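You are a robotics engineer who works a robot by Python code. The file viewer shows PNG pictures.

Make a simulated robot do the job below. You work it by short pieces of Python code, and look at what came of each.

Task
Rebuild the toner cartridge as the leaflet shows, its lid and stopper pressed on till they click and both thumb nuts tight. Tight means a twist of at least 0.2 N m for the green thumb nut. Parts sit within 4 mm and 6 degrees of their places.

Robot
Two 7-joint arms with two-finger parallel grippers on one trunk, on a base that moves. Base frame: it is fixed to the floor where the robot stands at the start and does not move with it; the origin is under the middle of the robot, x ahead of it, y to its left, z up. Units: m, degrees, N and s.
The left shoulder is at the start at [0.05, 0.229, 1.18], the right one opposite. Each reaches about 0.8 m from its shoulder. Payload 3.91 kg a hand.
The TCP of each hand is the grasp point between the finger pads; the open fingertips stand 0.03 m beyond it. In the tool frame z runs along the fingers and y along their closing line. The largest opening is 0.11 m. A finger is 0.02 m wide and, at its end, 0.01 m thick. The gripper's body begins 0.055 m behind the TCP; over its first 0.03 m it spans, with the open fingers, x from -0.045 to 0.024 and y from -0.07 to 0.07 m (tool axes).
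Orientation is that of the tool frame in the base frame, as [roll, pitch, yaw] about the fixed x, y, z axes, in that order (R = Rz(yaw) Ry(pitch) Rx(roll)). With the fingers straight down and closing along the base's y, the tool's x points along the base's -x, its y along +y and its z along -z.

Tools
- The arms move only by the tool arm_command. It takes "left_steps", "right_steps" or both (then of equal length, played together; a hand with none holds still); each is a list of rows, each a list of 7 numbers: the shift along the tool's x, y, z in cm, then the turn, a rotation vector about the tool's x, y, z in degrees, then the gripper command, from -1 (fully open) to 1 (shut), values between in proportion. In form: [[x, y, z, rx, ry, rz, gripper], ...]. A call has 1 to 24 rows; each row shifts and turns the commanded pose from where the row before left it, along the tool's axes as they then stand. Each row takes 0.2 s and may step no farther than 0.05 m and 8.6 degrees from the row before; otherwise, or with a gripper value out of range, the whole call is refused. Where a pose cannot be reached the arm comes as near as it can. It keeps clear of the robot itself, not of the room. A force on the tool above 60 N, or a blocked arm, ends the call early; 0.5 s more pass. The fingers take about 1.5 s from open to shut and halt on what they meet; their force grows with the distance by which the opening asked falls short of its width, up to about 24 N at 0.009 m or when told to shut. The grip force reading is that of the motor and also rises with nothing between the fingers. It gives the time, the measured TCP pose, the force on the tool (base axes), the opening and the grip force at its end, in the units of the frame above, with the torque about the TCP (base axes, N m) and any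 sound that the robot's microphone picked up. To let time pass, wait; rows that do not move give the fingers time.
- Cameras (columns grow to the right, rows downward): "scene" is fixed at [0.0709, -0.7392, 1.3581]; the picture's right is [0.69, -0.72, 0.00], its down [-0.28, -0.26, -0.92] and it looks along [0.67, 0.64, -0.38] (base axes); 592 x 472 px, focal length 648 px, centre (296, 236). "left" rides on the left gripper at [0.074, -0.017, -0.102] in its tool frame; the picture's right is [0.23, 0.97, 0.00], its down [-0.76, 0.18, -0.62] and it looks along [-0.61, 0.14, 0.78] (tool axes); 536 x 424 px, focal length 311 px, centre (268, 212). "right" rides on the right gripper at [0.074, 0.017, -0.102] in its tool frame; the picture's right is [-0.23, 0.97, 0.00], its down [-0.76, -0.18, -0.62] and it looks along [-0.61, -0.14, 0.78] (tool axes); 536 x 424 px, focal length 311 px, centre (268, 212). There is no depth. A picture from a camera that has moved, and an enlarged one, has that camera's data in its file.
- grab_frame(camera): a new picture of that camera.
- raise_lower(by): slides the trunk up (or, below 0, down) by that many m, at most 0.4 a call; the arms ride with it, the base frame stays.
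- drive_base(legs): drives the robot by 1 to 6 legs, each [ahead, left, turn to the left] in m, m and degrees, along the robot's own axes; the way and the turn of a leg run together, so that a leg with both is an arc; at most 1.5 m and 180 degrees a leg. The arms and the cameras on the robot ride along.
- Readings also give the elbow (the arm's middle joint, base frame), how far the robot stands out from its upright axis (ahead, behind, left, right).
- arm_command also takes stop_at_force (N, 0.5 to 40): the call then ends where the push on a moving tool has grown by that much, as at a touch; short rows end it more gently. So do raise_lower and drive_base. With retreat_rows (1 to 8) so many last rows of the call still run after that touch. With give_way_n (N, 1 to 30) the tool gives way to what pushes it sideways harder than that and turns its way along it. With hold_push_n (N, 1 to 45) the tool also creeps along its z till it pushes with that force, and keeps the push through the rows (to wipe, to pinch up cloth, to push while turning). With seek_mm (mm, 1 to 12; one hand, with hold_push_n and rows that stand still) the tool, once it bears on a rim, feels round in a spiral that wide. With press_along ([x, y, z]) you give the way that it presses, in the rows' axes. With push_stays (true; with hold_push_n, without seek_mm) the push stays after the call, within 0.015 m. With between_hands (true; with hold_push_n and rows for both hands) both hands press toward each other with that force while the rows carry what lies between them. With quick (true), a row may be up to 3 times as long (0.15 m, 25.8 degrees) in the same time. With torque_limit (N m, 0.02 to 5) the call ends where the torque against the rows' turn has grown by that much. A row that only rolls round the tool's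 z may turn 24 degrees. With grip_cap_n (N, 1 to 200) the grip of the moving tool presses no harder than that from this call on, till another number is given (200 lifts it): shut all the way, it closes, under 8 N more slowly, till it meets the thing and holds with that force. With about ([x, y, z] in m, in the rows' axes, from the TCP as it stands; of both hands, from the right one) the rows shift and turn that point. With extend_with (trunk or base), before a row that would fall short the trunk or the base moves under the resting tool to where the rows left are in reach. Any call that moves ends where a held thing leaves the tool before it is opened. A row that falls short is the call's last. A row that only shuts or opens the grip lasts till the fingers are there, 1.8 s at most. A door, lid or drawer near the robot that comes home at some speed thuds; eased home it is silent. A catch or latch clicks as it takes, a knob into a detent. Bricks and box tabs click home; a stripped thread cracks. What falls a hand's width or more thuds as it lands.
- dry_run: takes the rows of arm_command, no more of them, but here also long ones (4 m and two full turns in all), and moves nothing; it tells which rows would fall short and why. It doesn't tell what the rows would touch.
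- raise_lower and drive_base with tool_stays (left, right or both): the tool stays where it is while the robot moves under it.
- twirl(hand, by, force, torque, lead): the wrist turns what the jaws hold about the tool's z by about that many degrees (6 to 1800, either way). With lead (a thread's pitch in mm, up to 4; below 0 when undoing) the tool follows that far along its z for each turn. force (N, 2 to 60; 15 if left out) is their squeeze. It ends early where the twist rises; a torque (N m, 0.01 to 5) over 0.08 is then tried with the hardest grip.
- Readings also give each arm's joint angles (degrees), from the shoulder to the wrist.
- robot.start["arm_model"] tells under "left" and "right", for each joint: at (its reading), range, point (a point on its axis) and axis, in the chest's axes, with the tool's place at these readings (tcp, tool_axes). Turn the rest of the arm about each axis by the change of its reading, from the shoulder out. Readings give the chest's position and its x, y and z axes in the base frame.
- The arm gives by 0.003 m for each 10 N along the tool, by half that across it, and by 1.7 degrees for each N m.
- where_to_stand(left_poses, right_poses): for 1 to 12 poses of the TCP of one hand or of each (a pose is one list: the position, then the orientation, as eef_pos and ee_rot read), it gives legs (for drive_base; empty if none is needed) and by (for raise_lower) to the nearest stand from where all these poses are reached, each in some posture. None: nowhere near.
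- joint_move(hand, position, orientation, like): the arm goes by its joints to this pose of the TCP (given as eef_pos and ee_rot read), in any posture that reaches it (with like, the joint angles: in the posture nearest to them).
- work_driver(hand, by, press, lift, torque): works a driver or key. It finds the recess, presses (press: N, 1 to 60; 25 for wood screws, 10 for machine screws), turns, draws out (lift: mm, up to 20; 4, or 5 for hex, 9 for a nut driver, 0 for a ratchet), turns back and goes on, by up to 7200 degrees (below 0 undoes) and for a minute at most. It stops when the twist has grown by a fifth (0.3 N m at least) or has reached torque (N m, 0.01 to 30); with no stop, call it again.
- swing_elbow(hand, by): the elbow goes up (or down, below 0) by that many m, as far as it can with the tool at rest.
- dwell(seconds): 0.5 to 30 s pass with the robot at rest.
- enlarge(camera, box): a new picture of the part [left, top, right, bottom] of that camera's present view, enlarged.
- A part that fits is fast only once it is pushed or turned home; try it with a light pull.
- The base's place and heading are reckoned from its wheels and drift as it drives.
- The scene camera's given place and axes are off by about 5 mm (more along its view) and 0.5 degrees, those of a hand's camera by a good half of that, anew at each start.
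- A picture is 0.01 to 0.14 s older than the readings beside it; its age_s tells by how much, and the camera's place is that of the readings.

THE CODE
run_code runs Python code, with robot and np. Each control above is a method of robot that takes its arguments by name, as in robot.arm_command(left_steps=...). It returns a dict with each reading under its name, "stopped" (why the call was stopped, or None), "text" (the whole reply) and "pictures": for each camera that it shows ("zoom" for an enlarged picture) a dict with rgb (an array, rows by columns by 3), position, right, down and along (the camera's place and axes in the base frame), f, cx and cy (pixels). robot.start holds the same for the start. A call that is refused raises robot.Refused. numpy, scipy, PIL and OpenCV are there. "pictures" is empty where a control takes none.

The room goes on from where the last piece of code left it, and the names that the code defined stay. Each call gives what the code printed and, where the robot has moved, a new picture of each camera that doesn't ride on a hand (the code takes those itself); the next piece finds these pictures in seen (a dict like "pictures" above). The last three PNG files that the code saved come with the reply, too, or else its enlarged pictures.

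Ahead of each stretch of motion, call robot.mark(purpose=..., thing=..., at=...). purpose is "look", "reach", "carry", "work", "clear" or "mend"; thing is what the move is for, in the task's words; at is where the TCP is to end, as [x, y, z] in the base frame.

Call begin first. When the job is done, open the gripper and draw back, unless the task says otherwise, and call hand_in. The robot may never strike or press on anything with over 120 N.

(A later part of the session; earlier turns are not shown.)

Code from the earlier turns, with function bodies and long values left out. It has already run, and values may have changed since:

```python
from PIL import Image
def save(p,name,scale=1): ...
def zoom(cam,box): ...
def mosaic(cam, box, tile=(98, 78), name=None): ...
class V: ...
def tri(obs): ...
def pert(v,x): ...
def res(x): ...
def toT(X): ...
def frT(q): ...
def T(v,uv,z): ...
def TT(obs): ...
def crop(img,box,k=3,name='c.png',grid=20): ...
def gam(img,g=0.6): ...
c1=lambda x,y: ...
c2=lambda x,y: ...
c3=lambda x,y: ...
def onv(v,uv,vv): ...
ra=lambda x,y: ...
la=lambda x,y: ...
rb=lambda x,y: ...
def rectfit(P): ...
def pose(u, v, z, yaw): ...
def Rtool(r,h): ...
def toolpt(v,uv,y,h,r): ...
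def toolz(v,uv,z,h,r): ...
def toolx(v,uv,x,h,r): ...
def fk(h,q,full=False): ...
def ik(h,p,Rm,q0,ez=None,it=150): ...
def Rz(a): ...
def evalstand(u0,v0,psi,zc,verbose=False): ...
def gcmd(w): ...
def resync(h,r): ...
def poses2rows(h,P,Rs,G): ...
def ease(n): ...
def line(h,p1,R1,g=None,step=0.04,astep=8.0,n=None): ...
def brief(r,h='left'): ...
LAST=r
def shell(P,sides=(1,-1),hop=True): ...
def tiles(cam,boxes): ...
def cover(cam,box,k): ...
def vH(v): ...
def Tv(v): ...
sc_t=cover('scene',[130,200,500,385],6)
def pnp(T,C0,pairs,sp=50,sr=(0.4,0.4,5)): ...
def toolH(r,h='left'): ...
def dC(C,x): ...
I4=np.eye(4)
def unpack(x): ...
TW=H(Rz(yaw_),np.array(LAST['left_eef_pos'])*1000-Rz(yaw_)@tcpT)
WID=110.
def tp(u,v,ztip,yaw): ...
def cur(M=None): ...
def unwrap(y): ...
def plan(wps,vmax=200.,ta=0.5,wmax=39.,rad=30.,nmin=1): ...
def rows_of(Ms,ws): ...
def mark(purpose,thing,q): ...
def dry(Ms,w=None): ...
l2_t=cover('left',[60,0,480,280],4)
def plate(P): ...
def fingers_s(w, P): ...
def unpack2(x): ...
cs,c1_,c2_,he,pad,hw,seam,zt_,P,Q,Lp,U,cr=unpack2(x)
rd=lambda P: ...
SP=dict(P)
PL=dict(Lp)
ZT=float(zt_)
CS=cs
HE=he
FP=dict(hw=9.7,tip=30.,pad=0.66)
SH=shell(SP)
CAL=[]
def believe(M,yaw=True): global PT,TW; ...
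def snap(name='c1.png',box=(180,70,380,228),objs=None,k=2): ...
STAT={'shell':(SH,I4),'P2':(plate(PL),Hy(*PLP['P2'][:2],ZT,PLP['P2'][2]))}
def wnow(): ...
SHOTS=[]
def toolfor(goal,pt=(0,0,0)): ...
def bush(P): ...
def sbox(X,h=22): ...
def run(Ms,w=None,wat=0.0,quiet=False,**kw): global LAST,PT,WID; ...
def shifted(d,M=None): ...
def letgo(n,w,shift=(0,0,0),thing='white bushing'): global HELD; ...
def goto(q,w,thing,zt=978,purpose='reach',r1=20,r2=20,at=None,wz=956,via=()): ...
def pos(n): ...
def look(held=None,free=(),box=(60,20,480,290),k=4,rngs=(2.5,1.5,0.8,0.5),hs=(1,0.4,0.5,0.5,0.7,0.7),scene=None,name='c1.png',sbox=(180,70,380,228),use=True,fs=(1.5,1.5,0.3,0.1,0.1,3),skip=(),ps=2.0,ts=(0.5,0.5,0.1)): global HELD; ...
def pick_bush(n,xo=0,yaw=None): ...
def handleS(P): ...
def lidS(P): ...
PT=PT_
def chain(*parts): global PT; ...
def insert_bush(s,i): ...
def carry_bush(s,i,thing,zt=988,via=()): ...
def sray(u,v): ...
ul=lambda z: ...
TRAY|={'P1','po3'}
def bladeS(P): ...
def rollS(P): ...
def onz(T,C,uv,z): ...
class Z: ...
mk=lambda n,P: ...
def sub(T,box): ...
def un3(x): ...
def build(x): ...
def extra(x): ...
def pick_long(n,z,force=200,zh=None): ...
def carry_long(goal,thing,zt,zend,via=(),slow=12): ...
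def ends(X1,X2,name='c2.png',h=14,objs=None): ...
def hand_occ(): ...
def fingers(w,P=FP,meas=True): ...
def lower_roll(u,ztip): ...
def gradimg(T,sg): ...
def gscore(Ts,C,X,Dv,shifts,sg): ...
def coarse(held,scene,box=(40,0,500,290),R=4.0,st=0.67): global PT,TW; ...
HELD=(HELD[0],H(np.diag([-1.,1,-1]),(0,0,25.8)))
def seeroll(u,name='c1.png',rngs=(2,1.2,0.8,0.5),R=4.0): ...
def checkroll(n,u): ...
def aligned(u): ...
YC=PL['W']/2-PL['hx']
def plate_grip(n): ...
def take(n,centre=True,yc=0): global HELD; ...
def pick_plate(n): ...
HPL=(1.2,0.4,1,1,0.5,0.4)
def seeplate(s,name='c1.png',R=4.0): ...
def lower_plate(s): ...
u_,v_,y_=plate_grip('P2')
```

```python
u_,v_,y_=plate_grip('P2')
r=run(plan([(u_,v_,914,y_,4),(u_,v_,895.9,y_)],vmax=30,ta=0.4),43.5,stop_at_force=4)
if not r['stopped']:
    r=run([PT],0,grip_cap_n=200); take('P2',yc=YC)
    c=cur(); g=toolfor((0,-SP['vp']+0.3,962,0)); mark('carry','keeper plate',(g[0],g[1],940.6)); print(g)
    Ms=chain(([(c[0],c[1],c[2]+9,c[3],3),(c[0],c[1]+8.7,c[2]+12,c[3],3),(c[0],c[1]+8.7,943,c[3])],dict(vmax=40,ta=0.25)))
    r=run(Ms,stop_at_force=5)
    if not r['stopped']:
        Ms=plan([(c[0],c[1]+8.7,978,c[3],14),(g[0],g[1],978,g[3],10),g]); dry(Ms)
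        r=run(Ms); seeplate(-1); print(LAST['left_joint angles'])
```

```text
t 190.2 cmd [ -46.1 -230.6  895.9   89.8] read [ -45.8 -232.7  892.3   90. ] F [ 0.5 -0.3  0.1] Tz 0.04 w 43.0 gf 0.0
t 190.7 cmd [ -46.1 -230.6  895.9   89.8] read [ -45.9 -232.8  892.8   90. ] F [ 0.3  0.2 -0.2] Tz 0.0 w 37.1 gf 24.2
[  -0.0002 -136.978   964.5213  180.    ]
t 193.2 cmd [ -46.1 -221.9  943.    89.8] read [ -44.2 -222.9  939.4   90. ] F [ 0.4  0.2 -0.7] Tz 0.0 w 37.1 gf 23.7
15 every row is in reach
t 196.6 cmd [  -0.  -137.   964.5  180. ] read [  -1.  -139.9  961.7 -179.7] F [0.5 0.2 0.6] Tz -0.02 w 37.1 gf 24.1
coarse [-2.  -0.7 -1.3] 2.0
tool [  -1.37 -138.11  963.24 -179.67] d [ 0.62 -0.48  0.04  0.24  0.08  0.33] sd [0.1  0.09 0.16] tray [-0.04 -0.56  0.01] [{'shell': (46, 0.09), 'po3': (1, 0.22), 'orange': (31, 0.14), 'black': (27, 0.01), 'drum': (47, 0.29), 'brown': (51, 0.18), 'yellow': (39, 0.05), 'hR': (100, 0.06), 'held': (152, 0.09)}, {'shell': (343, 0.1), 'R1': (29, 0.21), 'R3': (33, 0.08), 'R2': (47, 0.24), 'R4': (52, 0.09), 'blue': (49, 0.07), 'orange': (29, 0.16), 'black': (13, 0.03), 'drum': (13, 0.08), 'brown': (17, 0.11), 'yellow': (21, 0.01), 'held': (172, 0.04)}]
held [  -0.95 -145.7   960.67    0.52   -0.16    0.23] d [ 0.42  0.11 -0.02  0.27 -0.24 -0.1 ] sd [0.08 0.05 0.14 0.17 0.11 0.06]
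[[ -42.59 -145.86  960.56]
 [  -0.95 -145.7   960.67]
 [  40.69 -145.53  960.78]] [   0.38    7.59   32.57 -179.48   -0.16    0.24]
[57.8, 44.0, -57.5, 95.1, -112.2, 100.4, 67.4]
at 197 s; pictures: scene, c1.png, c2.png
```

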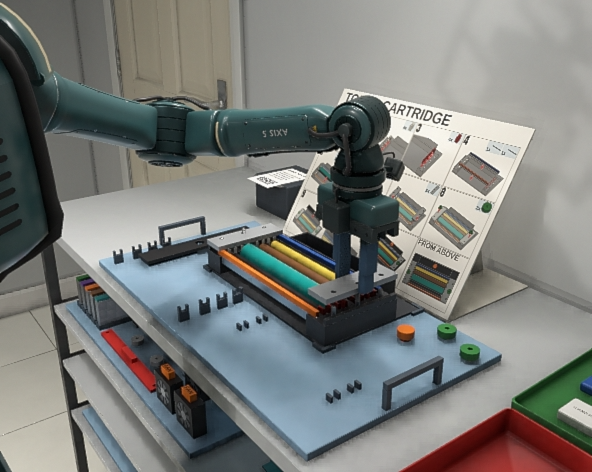

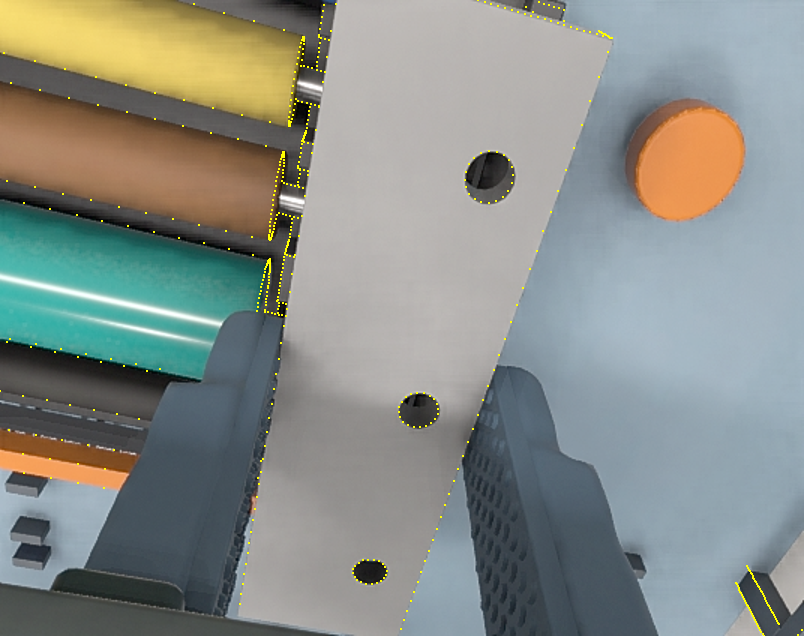

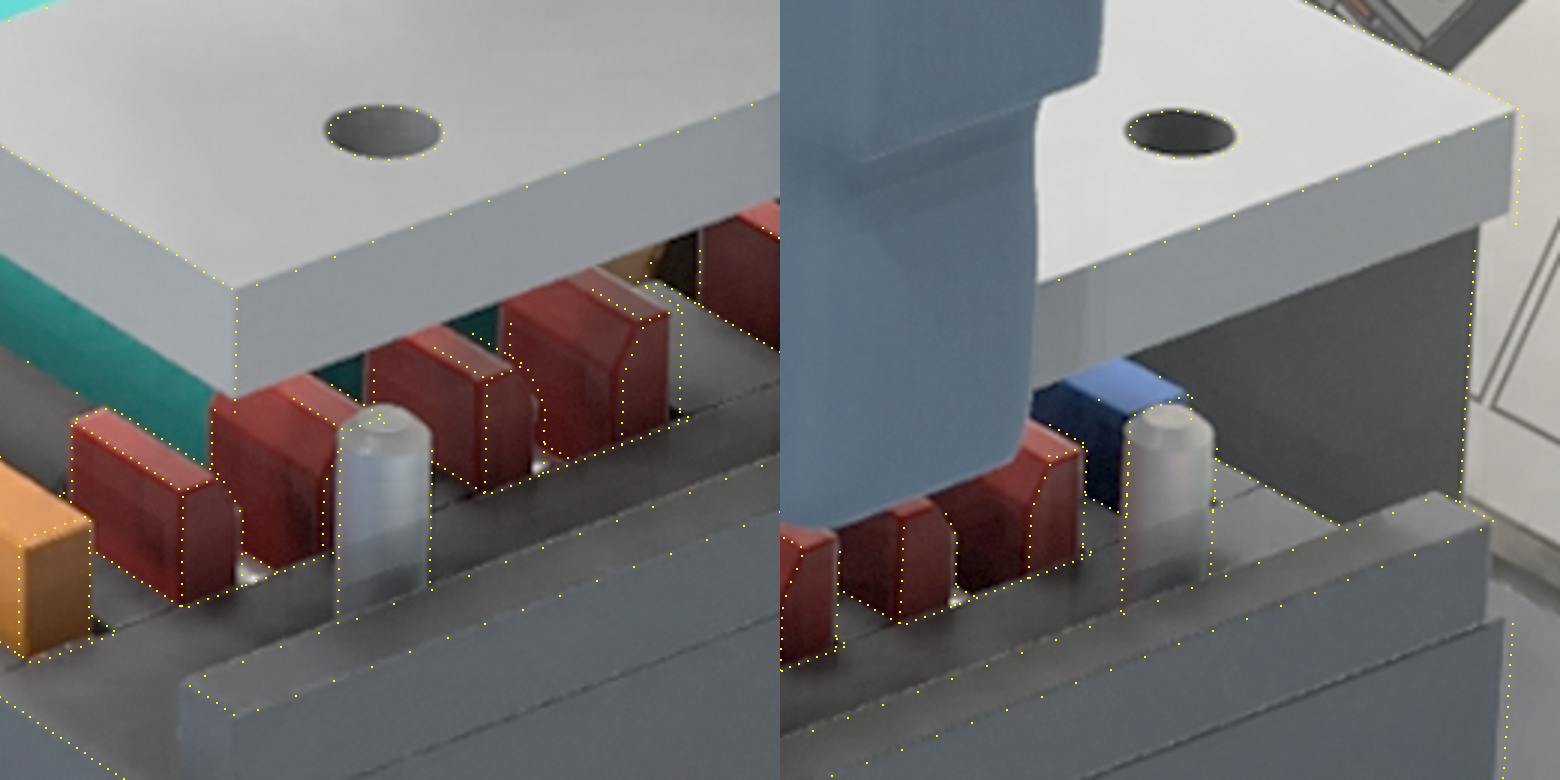

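```python
def lower_plate(s):
    yw=180 if s>0 else 0; vv=SP['vp']*s
    g=toolfor((0,vv,957,yw)); g2=toolfor((0,vv,937.0,yw))
    r=run(plan([(*g,1.2),g2],vmax=16,ta=0.35),stop_at_force=4); seeplate(s,R=2.7); return r
r=lower_plate(-1)
T_=Tile(zoom('scene',[385,310,485,372])); Image.fromarray(T_.img).resize((1184,944),Image.BICUBIC).save('c3.png')
```

```text
t 198.8 cmd [  -0.4 -137.5  939.6 -179.9] read [  -0.4 -140.   936.9 -179.4] F [ 0.4 -0.1 -0.5] Tz -0.02 w 37.1 gf 24.1
coarse [-0.   0.6  0.6] 2.14
tool [   0.02 -137.45  940.07 -179.72] d [ 0.43 -0.57 -0.15  0.21  0.08  0.18] sd [0.09 0.07 0.17] tray [-0.07 -0.39 -0.  ] [{'shell': (51, 0.1), 'blue': (2, 0.33), 'orange': (25, 0.17), 'black': (15, 0.03), 'drum': (25, 0.29), 'brown': (45, 0.16), 'yellow': (40, 0.06), 'hR': (57, 0.05), 'held': (146, 0.09)}, {'shell': (193, 0.09), 'blue': (39, 0.05), 'orange': (16, 0.17), 'black': (7, 0.01), 'drum': (17, 0.09), 'brown': (18, 0.11), 'yellow': (21, 0.01), 'held': (168, 0.02)}]
held [   0.53 -145.02  937.43    0.55   -0.15    0.14] d [ 0.14 -0.1  -0.04 -0.18 -0.08 -0.03] sd [0.1  0.05 0.16 0.17 0.12 0.06]
[[ -41.12 -145.12  937.32]
 [   0.53 -145.02  937.43]
 [  42.17 -144.91  937.54]] [   0.47    7.57   32.63 -179.45   -0.21    0.24]
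at 199 s; pictures: scene, c1.png, c2.png, c3.png
```

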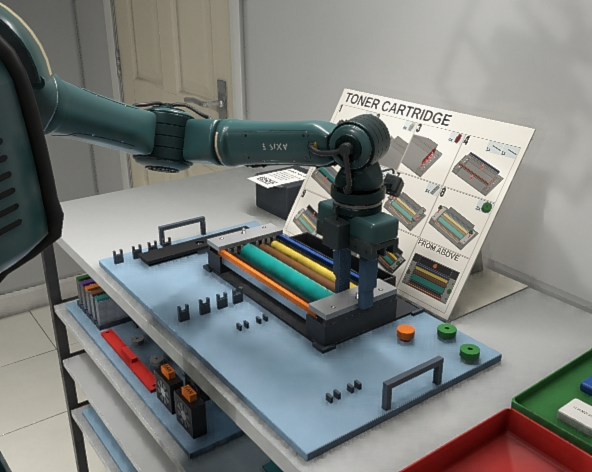

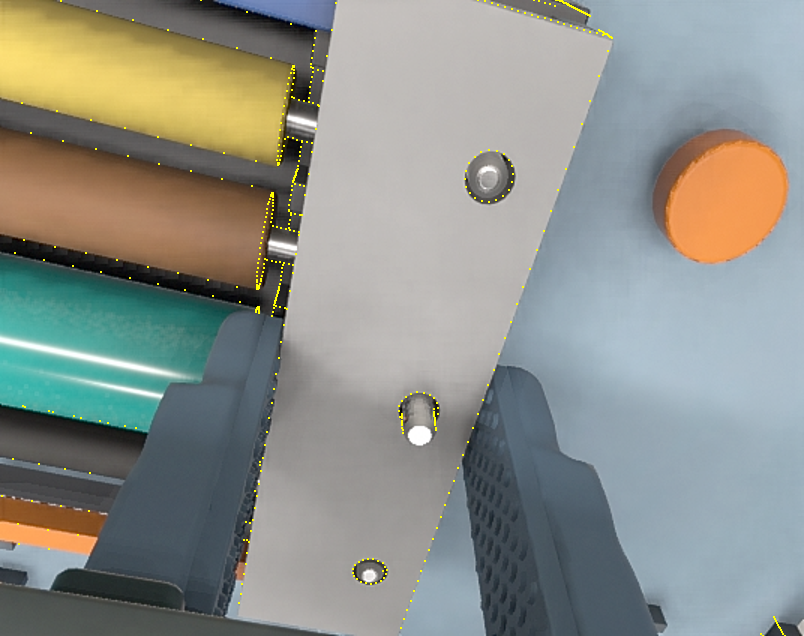

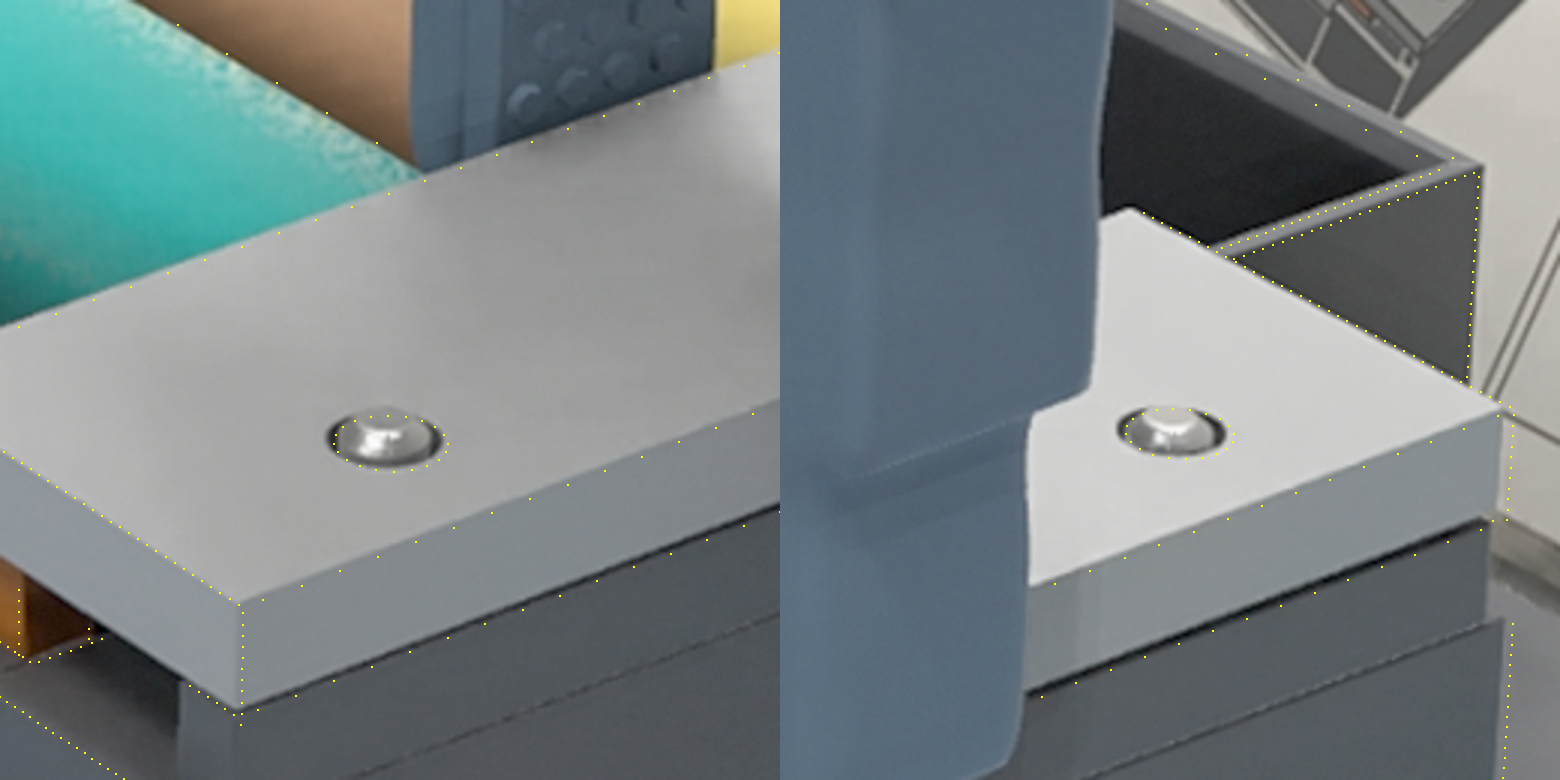

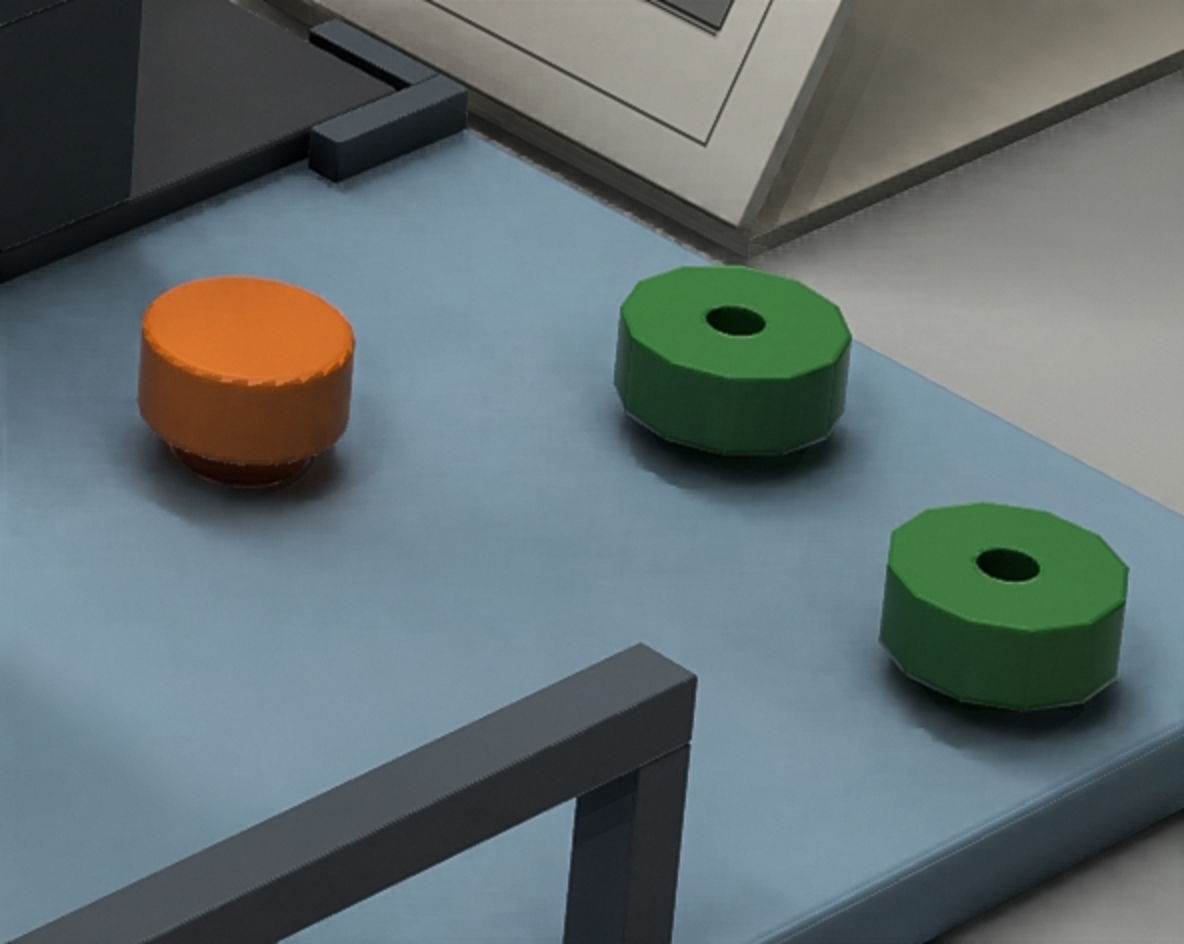

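```python
A_=[];y_=[]
for cm,M,rd_ in CAL:
    p=ap(inv(TW),rd_[:3,3])-[0,0,960]; Rm=M[:3,:3]
    for k in range(3):
        row=np.zeros(14); row[k]=1; row[3+k*3:6+k*3]=p/100*[1,1,0]; row[12:14]=Rm[k,:2]; A_.append(row); y_.append(M[k,3]-(p[k]+(960 if k==2 else 0)))
A_=np.array(A_);y_=np.array(y_); co=np.linalg.lstsq(A_,y_,rcond=None)[0]; print(len(CAL),co.round(2),np.std(y_-A_@co), np.sqrt(np.diag(np.linalg.pinv(A_.T@A_)))[12:]*np.std(y_-A_@co))
NP_=dict(R=13.0,H=14.5,h=10.,hr=3.3)
def nutS(P):
    a=np.radians(np.arange(12)*30+15); V_=np.c_[P['R']*np.cos(a),P['R']*np.sin(a)]; t,b=P['H'],P['H']-P['h']; E=[]
    for i in range(12):
        p,q=V_[i],V_[(i+1)%12]; E+=[((*p,t),(*q,t)),((*p,b),(*q,b))]
    return shape(E,[],[((0,0,b+0.5),(0,0,t-0.5),P['R']*0.985)],[((0,0,t),P['hr'],2)],occ=[((0,0,0),(0,0,b),6)])
STP=dict(R=12.,H=18.,h=11.,r=8.)
def stopS(P):
    t,b=P['H'],P['H']-P['h']
    return shape([],[],[((0,0,b+0.7),(0,0,t-1),P['R']),((0,0,0.8),(0,0,b),P['r'])],[((0,0,t-0.3),P['R']-0.3,2),((0,0,b+0.2),P['R']-0.2,2),((0,0,0.2),P['r']-0.3,2)])
sc_n=cover('scene',[385,310,485,372],6)
ZB=894.2
def un4(x): return dC(CS,x[:6]),dC(c2_,x[6:12]),dict(zip(NP_,x[12:16])),dict(zip(STP,x[16:20])),x[20:23],x[23:26],x[26:28]
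P2old=(plate(PL),Hy(-54.05,-230.2,ZT,-90.2)); shp=SHOTS[-1]
def build(x):
    cs,c2,N_,S_,n1,n2,s=un4(x); ob=[('shell',SH,I4),('hR',)+STAT['hR'],('n1',nutS(N_),Hy(n1[0],n1[1],ZB,n1[2])),('n2',nutS(N_),Hy(n2[0],n2[1],ZB,n2[2])),('s',stopS(S_),Hy(s[0],s[1],ZB))]
    return [(sc_n+sc_t,cs,ob,[]),(l2_t,c2,ob+[('P2',)+P2old],[(fingers(21,FP,False),c2@inv(HE))]),(shp[0],shp[1],ob[4:],[(shp[3],shp[4])])]
best=None
sig=np.r_[[.5,.5,.5,.02,.02,.02],[.5,.5,.5,.1,.1,.1],np.ones(8),[1,1,10,1,1,10,1,1]]
for a0 in (0,15):
    x0=np.r_[np.zeros(12),list(NP_.values()),list(STP.values()),72.9,-278.8,a0,88.2,-227,a0,38.9,-198.6]
    x,sd,info=fit(build,x0,sig,rngs=(1.5,1.0,0.6,0.4),step=2.0); print(x[12:].round(2),[{k:v for k,v in i.items() if k in('n1','n2','s')} for i in info])
cs,c2,N_,S_,n1,n2,s_=un4(x); ob=[(a,b) for _,a,b in build(x)[0][2][2:]]
draw(Tile(zoom('scene',[385,310,485,372])),cs,ob,'c1.png',k=2)
```

```text
code79:7: RuntimeWarning: invalid value encountered in sqrt
  A_=np.array(A_);y_=np.array(y_); co=np.linalg.lstsq(A_,y_,rcond=None)[0]; print(len(CAL),co.round(2),np.std(y_-A_@co), np.sqrt(np.diag(np.linalg.pinv(A_.T@A_)))[12:]*np.std(y_-A_@co))
65 [ 0.76  1.29  2.97 -1.08  0.95 -0.   -0.69 -0.53 -0.   -0.65  0.01  0.   -0.43 -0.17] 0.8321934230857108 [0.1533 0.1533]
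[  12.79   13.91   10.02    3.25   11.91   16.87   10.85    7.16   73.14 -278.77    6.67   88.37 -226.9    -5.59   39.34 -198.69] [{'n1': (81, 0.04), 'n2': (82, 0.06), 's': (48, 0.14)}, {'n1': (78, 0.03), 'n2': (81, 0.03), 's': (18, 0.06)}, {'s': (25, 0.13)}]
[  12.79   13.91   10.02    3.25   11.91   16.87   10.85    7.16   73.14 -278.77    7.08   88.38 -226.9    23.98   39.34 -198.69] [{'n1': (81, 0.04), 'n2': (83, 0.06), 's': (48, 0.14)}, {'n1': (78, 0.03), 'n2': (81, 0.03), 's': (18, 0.06)}, {'s': (25, 0.13)}]
at 199 s; pictures: c1.png
```

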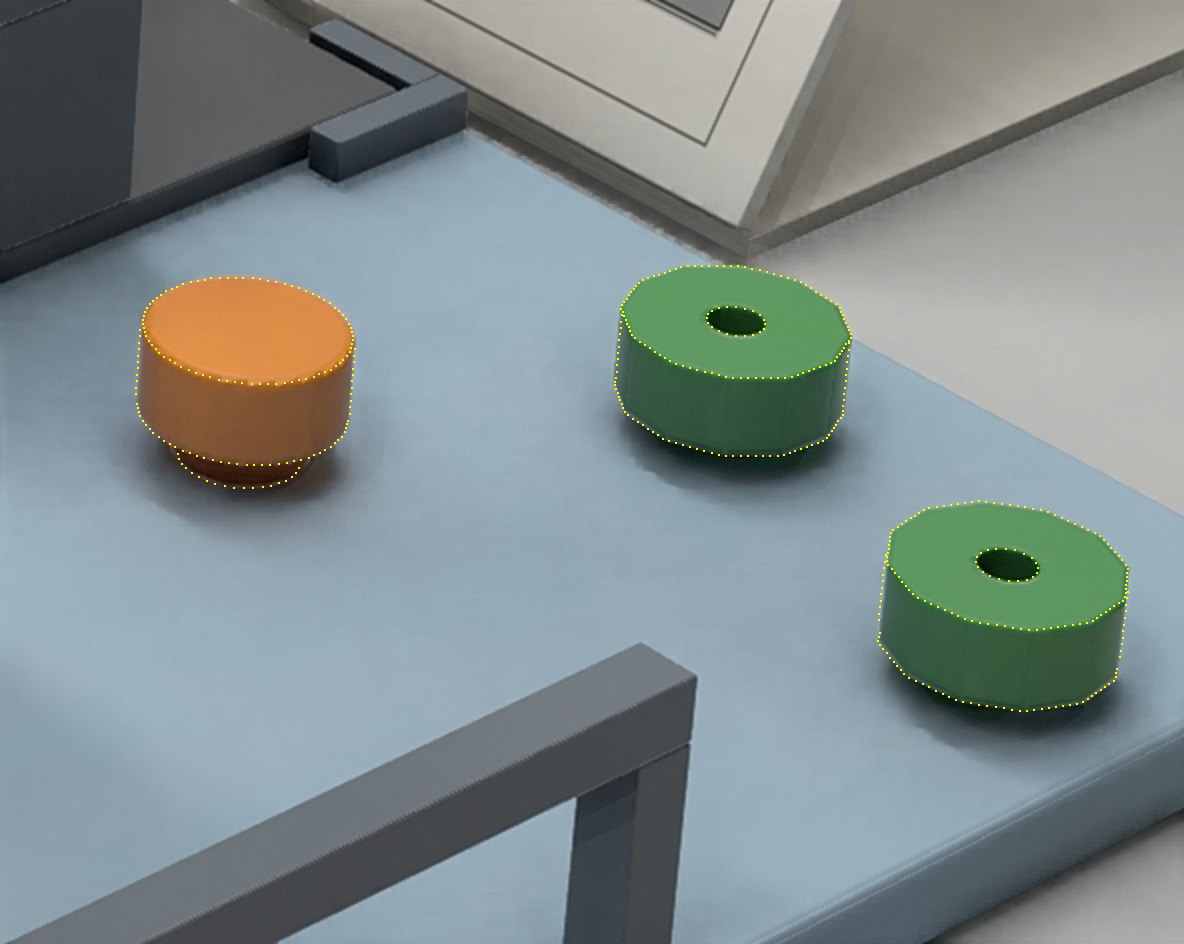

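```python
NP_=dict(N_); STP=dict(S_); NS=nutS(NP_); SS=stopS(STP)
STAT['n1']=(NS,Hy(n1[0],n1[1],ZB,n1[2]+180)); STAT['n2']=(NS,Hy(n2[0],n2[1],ZB,n2[2])); STAT['stop']=(SS,Hy(s_[0],s_[1],ZB)); TRAY|={'n1','n2','stop'}
letgo('P2',43,(0,0,0),'keeper plate'); STAT['P2']=(STAT['P2'][0],Hy(0.3,-145.0,937.3,0.1))
b=pos('n1'); yw=unwrap(b[3]); c=cur(); c[3]=unwrap(c[3])
dry(plan([(c[0],c[1],968,c[3]),(b[0],b[1],968,yw),(b[0],b[1],899,yw)]))
goto((b[0],b[1],922,yw),34,'green thumb nut',at=(b[0],b[1],899),zt=970,wz=950,r1=12,r2=20)
coarse(None,None,R=3.4)
look(free=['n1'],rngs=(2,1.2,0.8,0.5),scene=[385,310,485,372],box=(20,0,500,290),sbox=(110,0,440,261),fs=(1,1,0.3,0.05,0.05,2)); print(LAST['left_joint angles'],LAST['left_elbow'])
```

```text
t 199.8 cmd [   0.  -137.4  940.1 -179.7] read [  -0.  -139.9  937.4 -179.2] F [-0.4  0.1 -0.2] Tz 0.05 w 43.0 gf 0.1
9 every row is in reach
t 202.0 cmd [  73.1 -278.8  922.  -172.9] read [  74.5 -280.   919.8 -172.6] F [-0.5  0.2  0.9] Tz -0.02 w 33.8 gf 0.1
coarse [-2.1  1.3  1.3] 2.98
tool [  71.33 -277.82  923.05 -173.3 ] d [ 0.25 -0.34 -0.24  0.02  0.05 -0.38] sd [0.44 0.37 0.28] tray [ 0.53 -0.15  0.02] [{'n1': (98, 0.1), 'n2': (96, 0.09), 'stop': (69, 0.09)}, {'shell': (16, 0.02), 'hR': (55, 0.68), 'n1': (99, 0.09), 'n2': (67, 0.07), 'stop': (82, 0.11)}]
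n1 [  73.72 -279.09  894.21    0.     -0.   -173.05]
[68.8, 12.3, -63.7, 46.1, -119.6, 90.1, 60.2] [0.5857, -0.1229, 1.1503]
at 202 s; pictures: scene, c1.png
```

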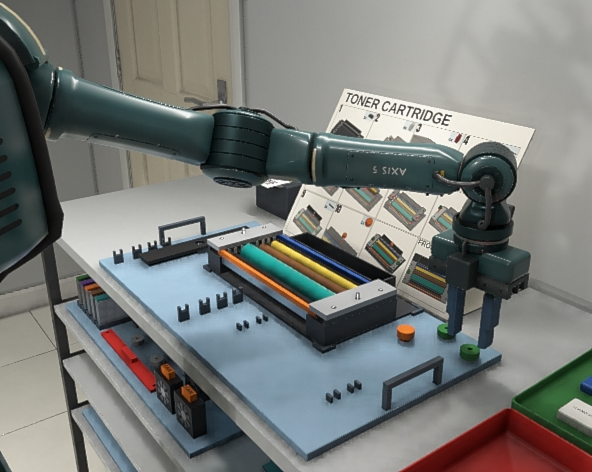

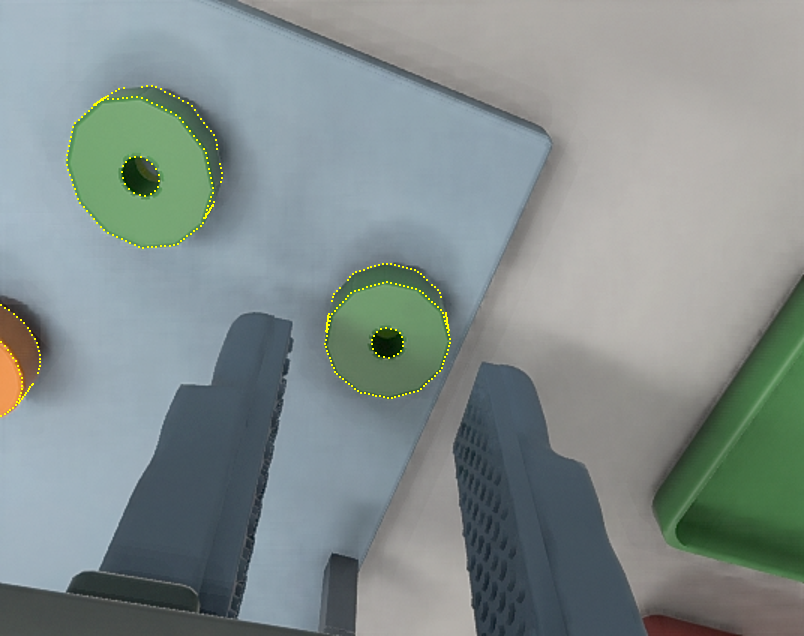

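```python
for n in ('hR','po1','po2','hL'): STAT.pop(n,None); TRAY.discard(n)
AX=np.array([0.4,0,0])   # wrist axis in my tool frame
def pick_round(n,z,sb,force=200,tol=0.6):
    b=pos(n); yw=unwrap(b[3]); p=b[:3]+Rz(yw)@[AX[0],0,0]; c=cur()
    r=run(plan([(p[0],p[1],c[2]-8,yw,4),(p[0],p[1],z,yw)],vmax=30,ta=0.4),stop_at_force=4)
    if r['stopped']: return False
    look(free=[n],rngs=(2,1.2,0.8,0.5),scene=sb,name=None,fs=(.5,.5,0.2,0.05,0.05,1),ts=(.1,.1,.02))
    d=(inv(PT)@STAT[n][1])[:3,3]-AX; d[2]=0; print('off',d.round(2))
    r=run([shifted(PT[:3,:3]@d)] if np.abs(d).max()>tol else [PT],0,grip_cap_n=force)
    if np.abs(d).max()>tol: r=run([PT],0)
    take(n); return True
def seenut(s,name='c1.png',R=4.0,hs=(0.8,0.4,0.6,1,1,2)):
    sb=sbox((0,s*145,955),h=24); coarse(HELD,sb,R=R)
    look(HELD,scene=sb,hs=hs,rngs=(2,1.2,0.8,0.5),box=(40,0,500,290),sbox=(150,40,410,246),name=name,ts=(.1,.1,.02)); print(xH(HELD[1]).round(2))
    T_=Tile(zoom('scene',sbox((0,s*145,955)))); draw(sub(T_,(146,116,446,356)),CS,list(STAT.values())+[(HELD[0],PT@HELD[1])],'c2.png',k=3,occ=[(fingers(wnow(),FP,False),PT)])
if pick_round('n1',899.0,[385,310,485,372]):
    c=cur(); g=toolfor((0,-SP['vp'],960,ypr(PT@HELD[1])[5])); goto(g,WID,'green thumb nut',zt=980,purpose='carry',r1=25,r2=12,at=(g[0],g[1],958))
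    seenut(-1)
```

```text
t 203.7 cmd [  73.3 -279.1  899.  -173. ] read [  73.5 -279.7  894.3 -172.5] F [-0.6  0.3 -0.9] Tz 0.02 w 33.8 gf 0.1
tool [  73.07 -278.23  897.62 -172.81] d [-0.25  0.91 -1.38  0.03  0.03  0.24] sd [0.18 0.12 0.26] tray [ 0.02 -0.02  0.  ] [{'n1': (99, 0.08), 'n2': (97, 0.07), 'stop': (49, 0.09)}, {'shell': (16, 0.02), 'n1': (79, 0.08), 'n2': (43, 0.05), 'stop': (82, 0.09)}]
n1 [  73.76 -278.99  894.23    0.01   -0.01 -173.07]
off [0.19 0.84 0.  ]
t 204.6 cmd [  73.4 -279.   897.6 -172.8] read [  74.2 -279.1  893.7 -172.4] F [-0.5 -0.3  0.7] Tz 0.06 w 23.9 gf 23.9
t 204.8 cmd [  73.4 -279.   897.6 -172.8] read [  74.2 -279.   893.6 -172.3] F [ 0.1  0.5 -0.3] Tz 0.0 w 23.9 gf 24.3
t 207.0 cmd [  -0.4 -145.2  963.4 -172.8] read [  -0.9 -146.9  961.1 -172.3] F [-0.9  0.3 -0.6] Tz 0.02 w 23.9 gf 23.8
coarse [ 0.7 -1.3  0. ] 2.15
tool [   0.71 -146.69  963.38 -172.76] d [ 0.41 -0.2  -0.03  0.12  0.07  0.04] sd [0.11 0.09 0.11] tray [-0.02 -0.08 -0.01] [{'shell': (53, 0.09), 'orange': (36, 0.06), 'black': (46, 0.16), 'drum': (64, 0.32), 'brown': (46, 0.13), 'yellow': (30, 0.11), 'n2': (48, 0.04), 'stop': (64, 0.13), 'P2': (105, 0.09), 'held': (87, 0.07)}, {'shell': (175, 0.18), 'blue': (32, 0.14), 'orange': (4, 0.48), 'black': (2, 0.1), 'drum': (11, 0.03), 'brown': (16, 0.03), 'yellow': (15, 0.08), 'stop': (15, 0.11), 'P2': (173, 0.19), 'held': (63, 0.07)}]
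held [   1.38 -146.39  960.19   -0.1    -0.04 -173.15] d [-0.34 -0.14  0.2   0.02  0.01 -0.39] sd [0.14 0.11 0.13 0.51 0.49 1.3 ]
[  0.71  -0.21  33.19  -0.61 179.96   0.16]
at 207 s; pictures: scene, c1.png, c2.png
```

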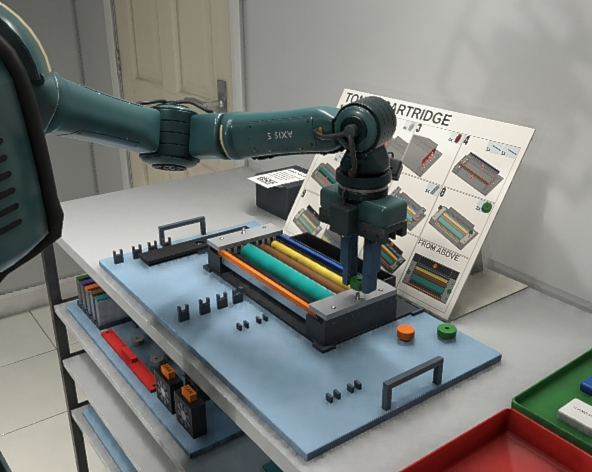

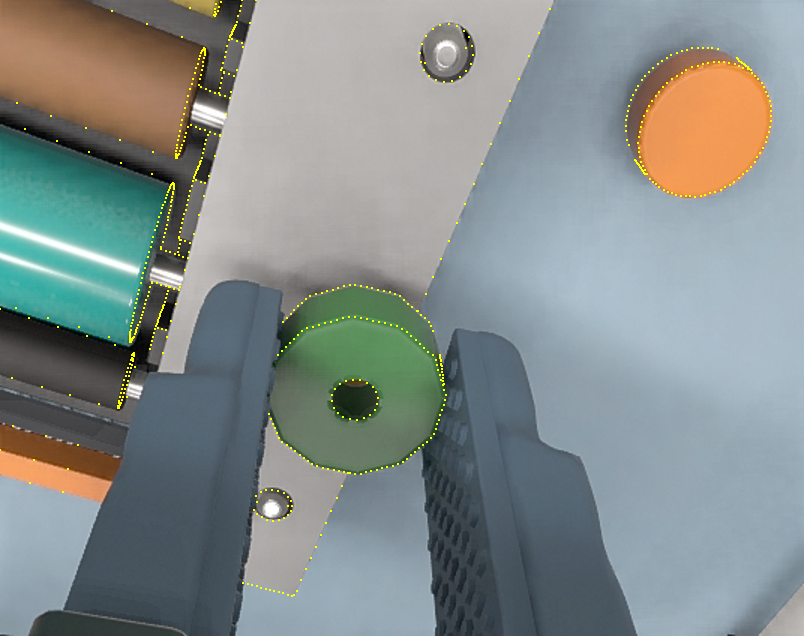

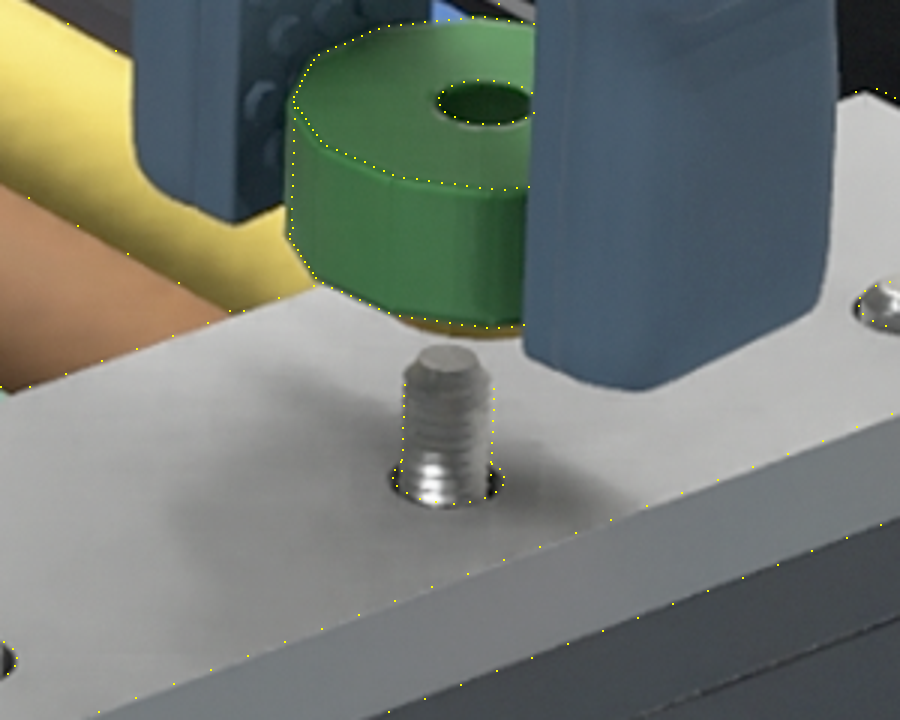

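```python
yn=ypr(PT@HELD[1])[5]
g=toolfor((0,-145.0,957.0,yn)); g2=toolfor((0,-145.0,951.5,yn))
r=run(plan([(*g,1.0),g2],vmax=7,ta=0.3),stop_at_force=3)
seenut(-1,R=2.7)
```

```text
t 209.2 cmd [  -0.7 -145.3  954.7 -172.8] read [   0.8 -147.7  952.4 -172.2] F [-0.3  0.8  0.3] Tz 0.02 w 23.9 gf 24.4
coarse [ 0.6 -0.7  0.6] 1.83
tool [  -0.25 -145.77  955.32 -172.75] d [-0.23  0.22 -0.02  0.08  0.06  0.01] sd [0.11 0.08 0.11] tray [-0.04 -0.06 -0.01] [{'shell': (55, 0.08), 'orange': (34, 0.05), 'black': (43, 0.24), 'drum': (60, 0.24), 'brown': (45, 0.12), 'yellow': (30, 0.2), 'n2': (43, 0.05), 'stop': (66, 0.12), 'P2': (106, 0.09), 'held': (87, 0.06)}, {'shell': (171, 0.19), 'blue': (30, 0.14), 'orange': (3, 0.5), 'black': (2, 0.11), 'drum': (11, 0.03), 'brown': (13, 0.02), 'yellow': (14, 0.08), 'stop': (15, 0.06), 'P2': (165, 0.2), 'held': (63, 0.08)}]
held [   0.46 -145.47  952.14   -0.25    0.07 -173.14] d [-0.07  0.05  0.01 -0.05  0.16  0.  ] sd [0.13 0.11 0.12 0.5  0.48 1.26]
[   0.75   -0.21   33.18    0.61 -179.93   -0.39]
at 209 s; pictures: scene, c1.png, c2.png
```

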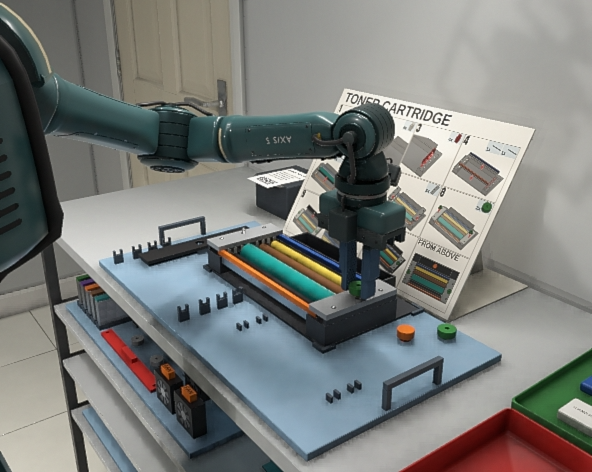

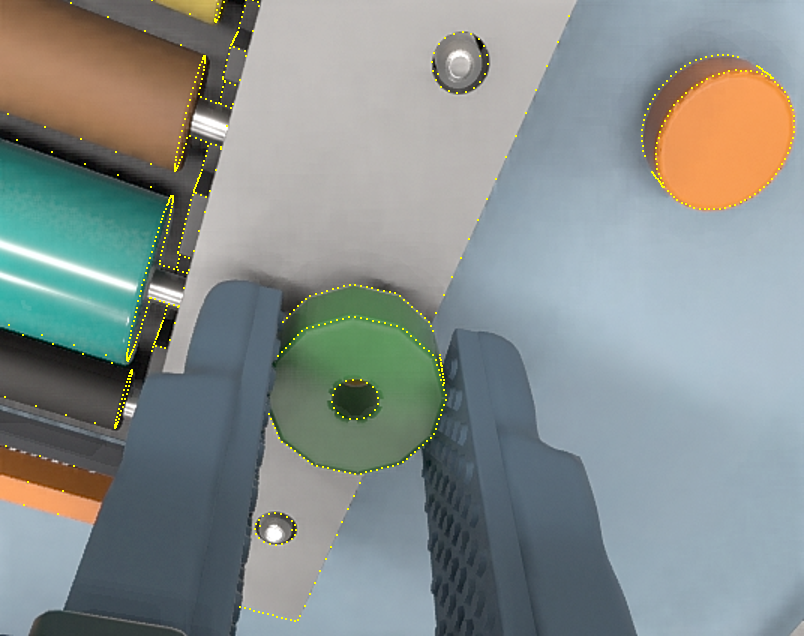

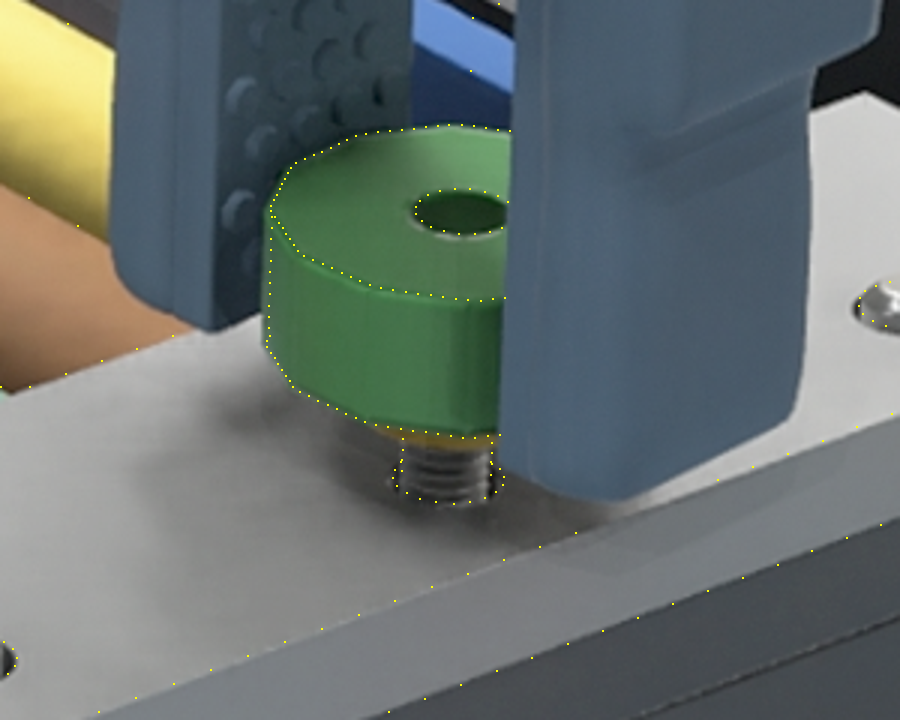

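```python
g2=toolfor((0.05,-145.05,946.5,yn))
r=run(plan([g2],vmax=5,ta=0.3),stop_at_force=3)
seenut(-1,R=2.7,name=None)
```

```text
t 210.7 cmd [  -0.5 -145.5  951.6 -172.8] read [   1.  -145.6  950.3 -172.2] F [-0.6 -1.   0.2] Tz -0.01 w 24.0 gf 23.6 stopped in row 5 (left hand): the force on the tool changed by as much as was asked; the commanded pose now lies on the row's line, as far along as the tool got
coarse [-0.   0.6  1.3] 1.91
tool [  -0.19 -145.08  953.15 -172.78] d [ 0.36 -0.24  0.2   0.07  0.08 -0.02] sd [0.1  0.08 0.11] tray [-0.04 -0.05 -0.01] [{'shell': (55, 0.12), 'orange': (34, 0.05), 'black': (33, 0.21), 'drum': (63, 0.34), 'brown': (46, 0.13), 'yellow': (30, 0.16), 'n2': (41, 0.05), 'stop': (66, 0.13), 'P2': (108, 0.09), 'held': (87, 0.1)}, {'shell': (167, 0.2), 'blue': (31, 0.12), 'orange': (4, 0.55), 'black': (2, 0.1), 'drum': (11, 0.03), 'brown': (13, 0.04), 'yellow': (14, 0.06), 'stop': (16, 0.16), 'P2': (156, 0.18), 'held': (64, 0.06)}]
held [   0.37 -144.81  949.86   -0.27    0.22 -173.17] d [ 0.12  0.05 -0.12  0.06  0.22 -0.  ] sd [0.14 0.11 0.12 0.52 0.48 1.32]
[   0.59   -0.21   33.3     0.61 -179.77   -0.43]
at 211 s; pictures: scene, c2.png
```

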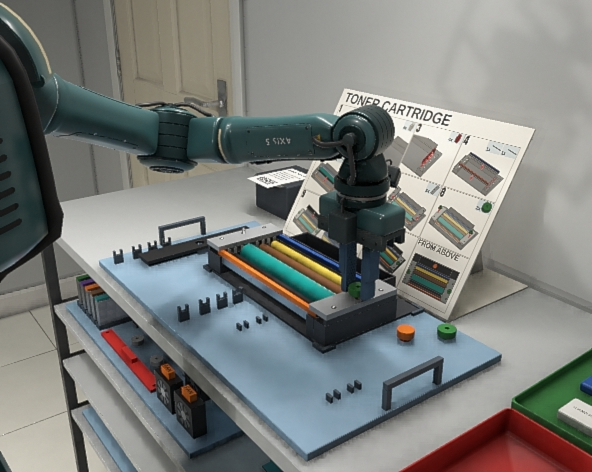

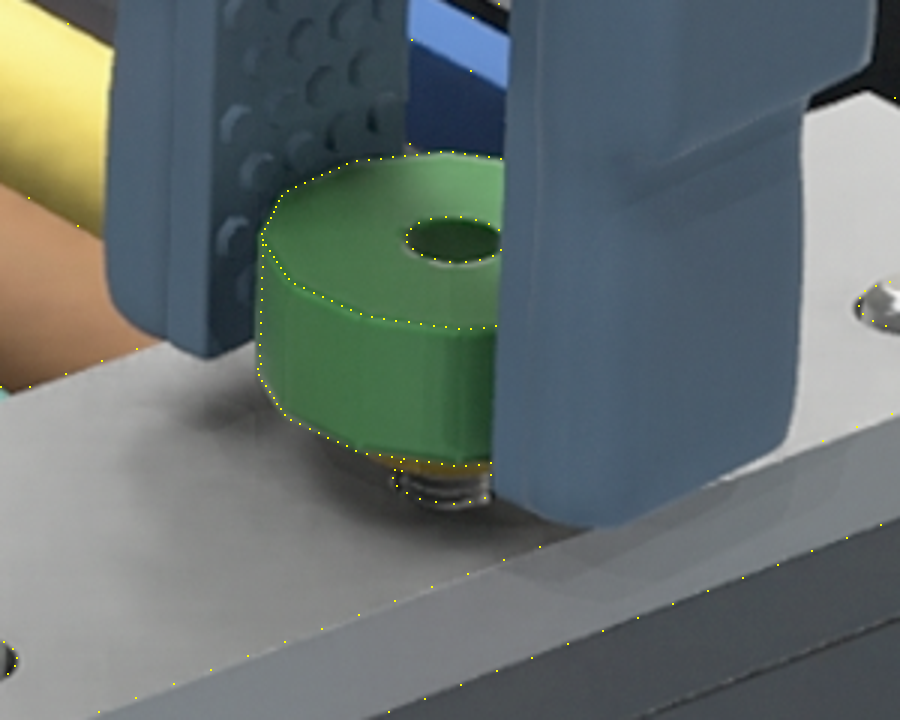

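```python
def resync_read(r=None):
    global PT
    r=r or LAST; Mr=inv(TW)@toolH(r); c=cur(Mr); PT=tp(*c)
def extra_text(r): return [l for l in r['text'].split('\n') if not l.startswith(('t:','right','trunk','robot x','stands','chest','left_elbow'))]
c=cur(); mark('work','green thumb nut',(c[0],c[1],c[2]-3.5)); print(LAST['left_joint angles'])
steps=[8,16]+[22]*8+[16,8]
r=robot.arm_command(left_steps=[[0,0,0,0,0,float(a),1.0] for a in steps],hold_push_n=3,torque_limit=0.2); LAST=r
print(*extra_text(r),sep='\n'); print(cur(inv(TW)@toolH(r)))
if not r['stopped']: PT=PT@Hx([0,0,0.5,0,0,float(sum(steps))])
else: resync_read()
HELD=(HELD[0],HELD[1]); seenut(-1,R=2.7)
```

```text
[56.5, 42.4, -57.0, 93.6, -113.9, 99.7, 73.9]
left_eef_pos: [0.6927, -0.2362, 0.9814]
left_ee_rot: [179.9, 0.2, 134.8]
left_ft_force: [2.8, -1.7, 4.2]
left_ft_torque: [-0.04, -0.1, 0.01]
left_grip_width: 0.024
left_gripper_force: 23.6
left_joint angles: [69.6, 46.5, -76.2, 93.5, -104.1, 89.4, -147.0]
left joints allow a turn about the tool's z of: [20.0, -330.0]
[  -0.1274 -147.1457  952.0017  -36.4519]
coarse [ 1.3 -0.  -0. ] 1.88
tool [   0.99 -145.32  952.36  -37.01] d [-0.15 -0.21 -0.27 -0.11 -0.02 -0.23] sd [0.08 0.07 0.14] tray [-0.04  0.02 -0.  ] [{'shell': (259, 0.12), 'blue': (37, 0.1), 'black': (31, 0.18), 'drum': (55, 0.22), 'brown': (51, 0.07), 'yellow': (53, 0.07), 'n2': (12, 0.08), 'stop': (13, 0.23), 'P2': (89, 0.08), 'held': (86, 0.05)}, {'shell': (178, 0.18), 'blue': (41, 0.11), 'orange': (3, 0.53), 'black': (2, 0.07), 'drum': (11, 0.06), 'brown': (16, 0.06), 'yellow': (18, 0.05), 'stop': (16, 0.16), 'P2': (161, 0.2), 'held': (32, 0.09)}]
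held [   0.26 -145.04  949.3    -0.31    0.05  -37.74] d [-0.21  0.03  0.24  0.04 -0.09 -0.34] sd [0.14 0.15 0.18 0.66 0.53 1.3 ]
[   0.74   -0.22   33.06    1.15 -179.94   -0.49]
at 214 s; pictures: scene, c1.png, c2.png
```

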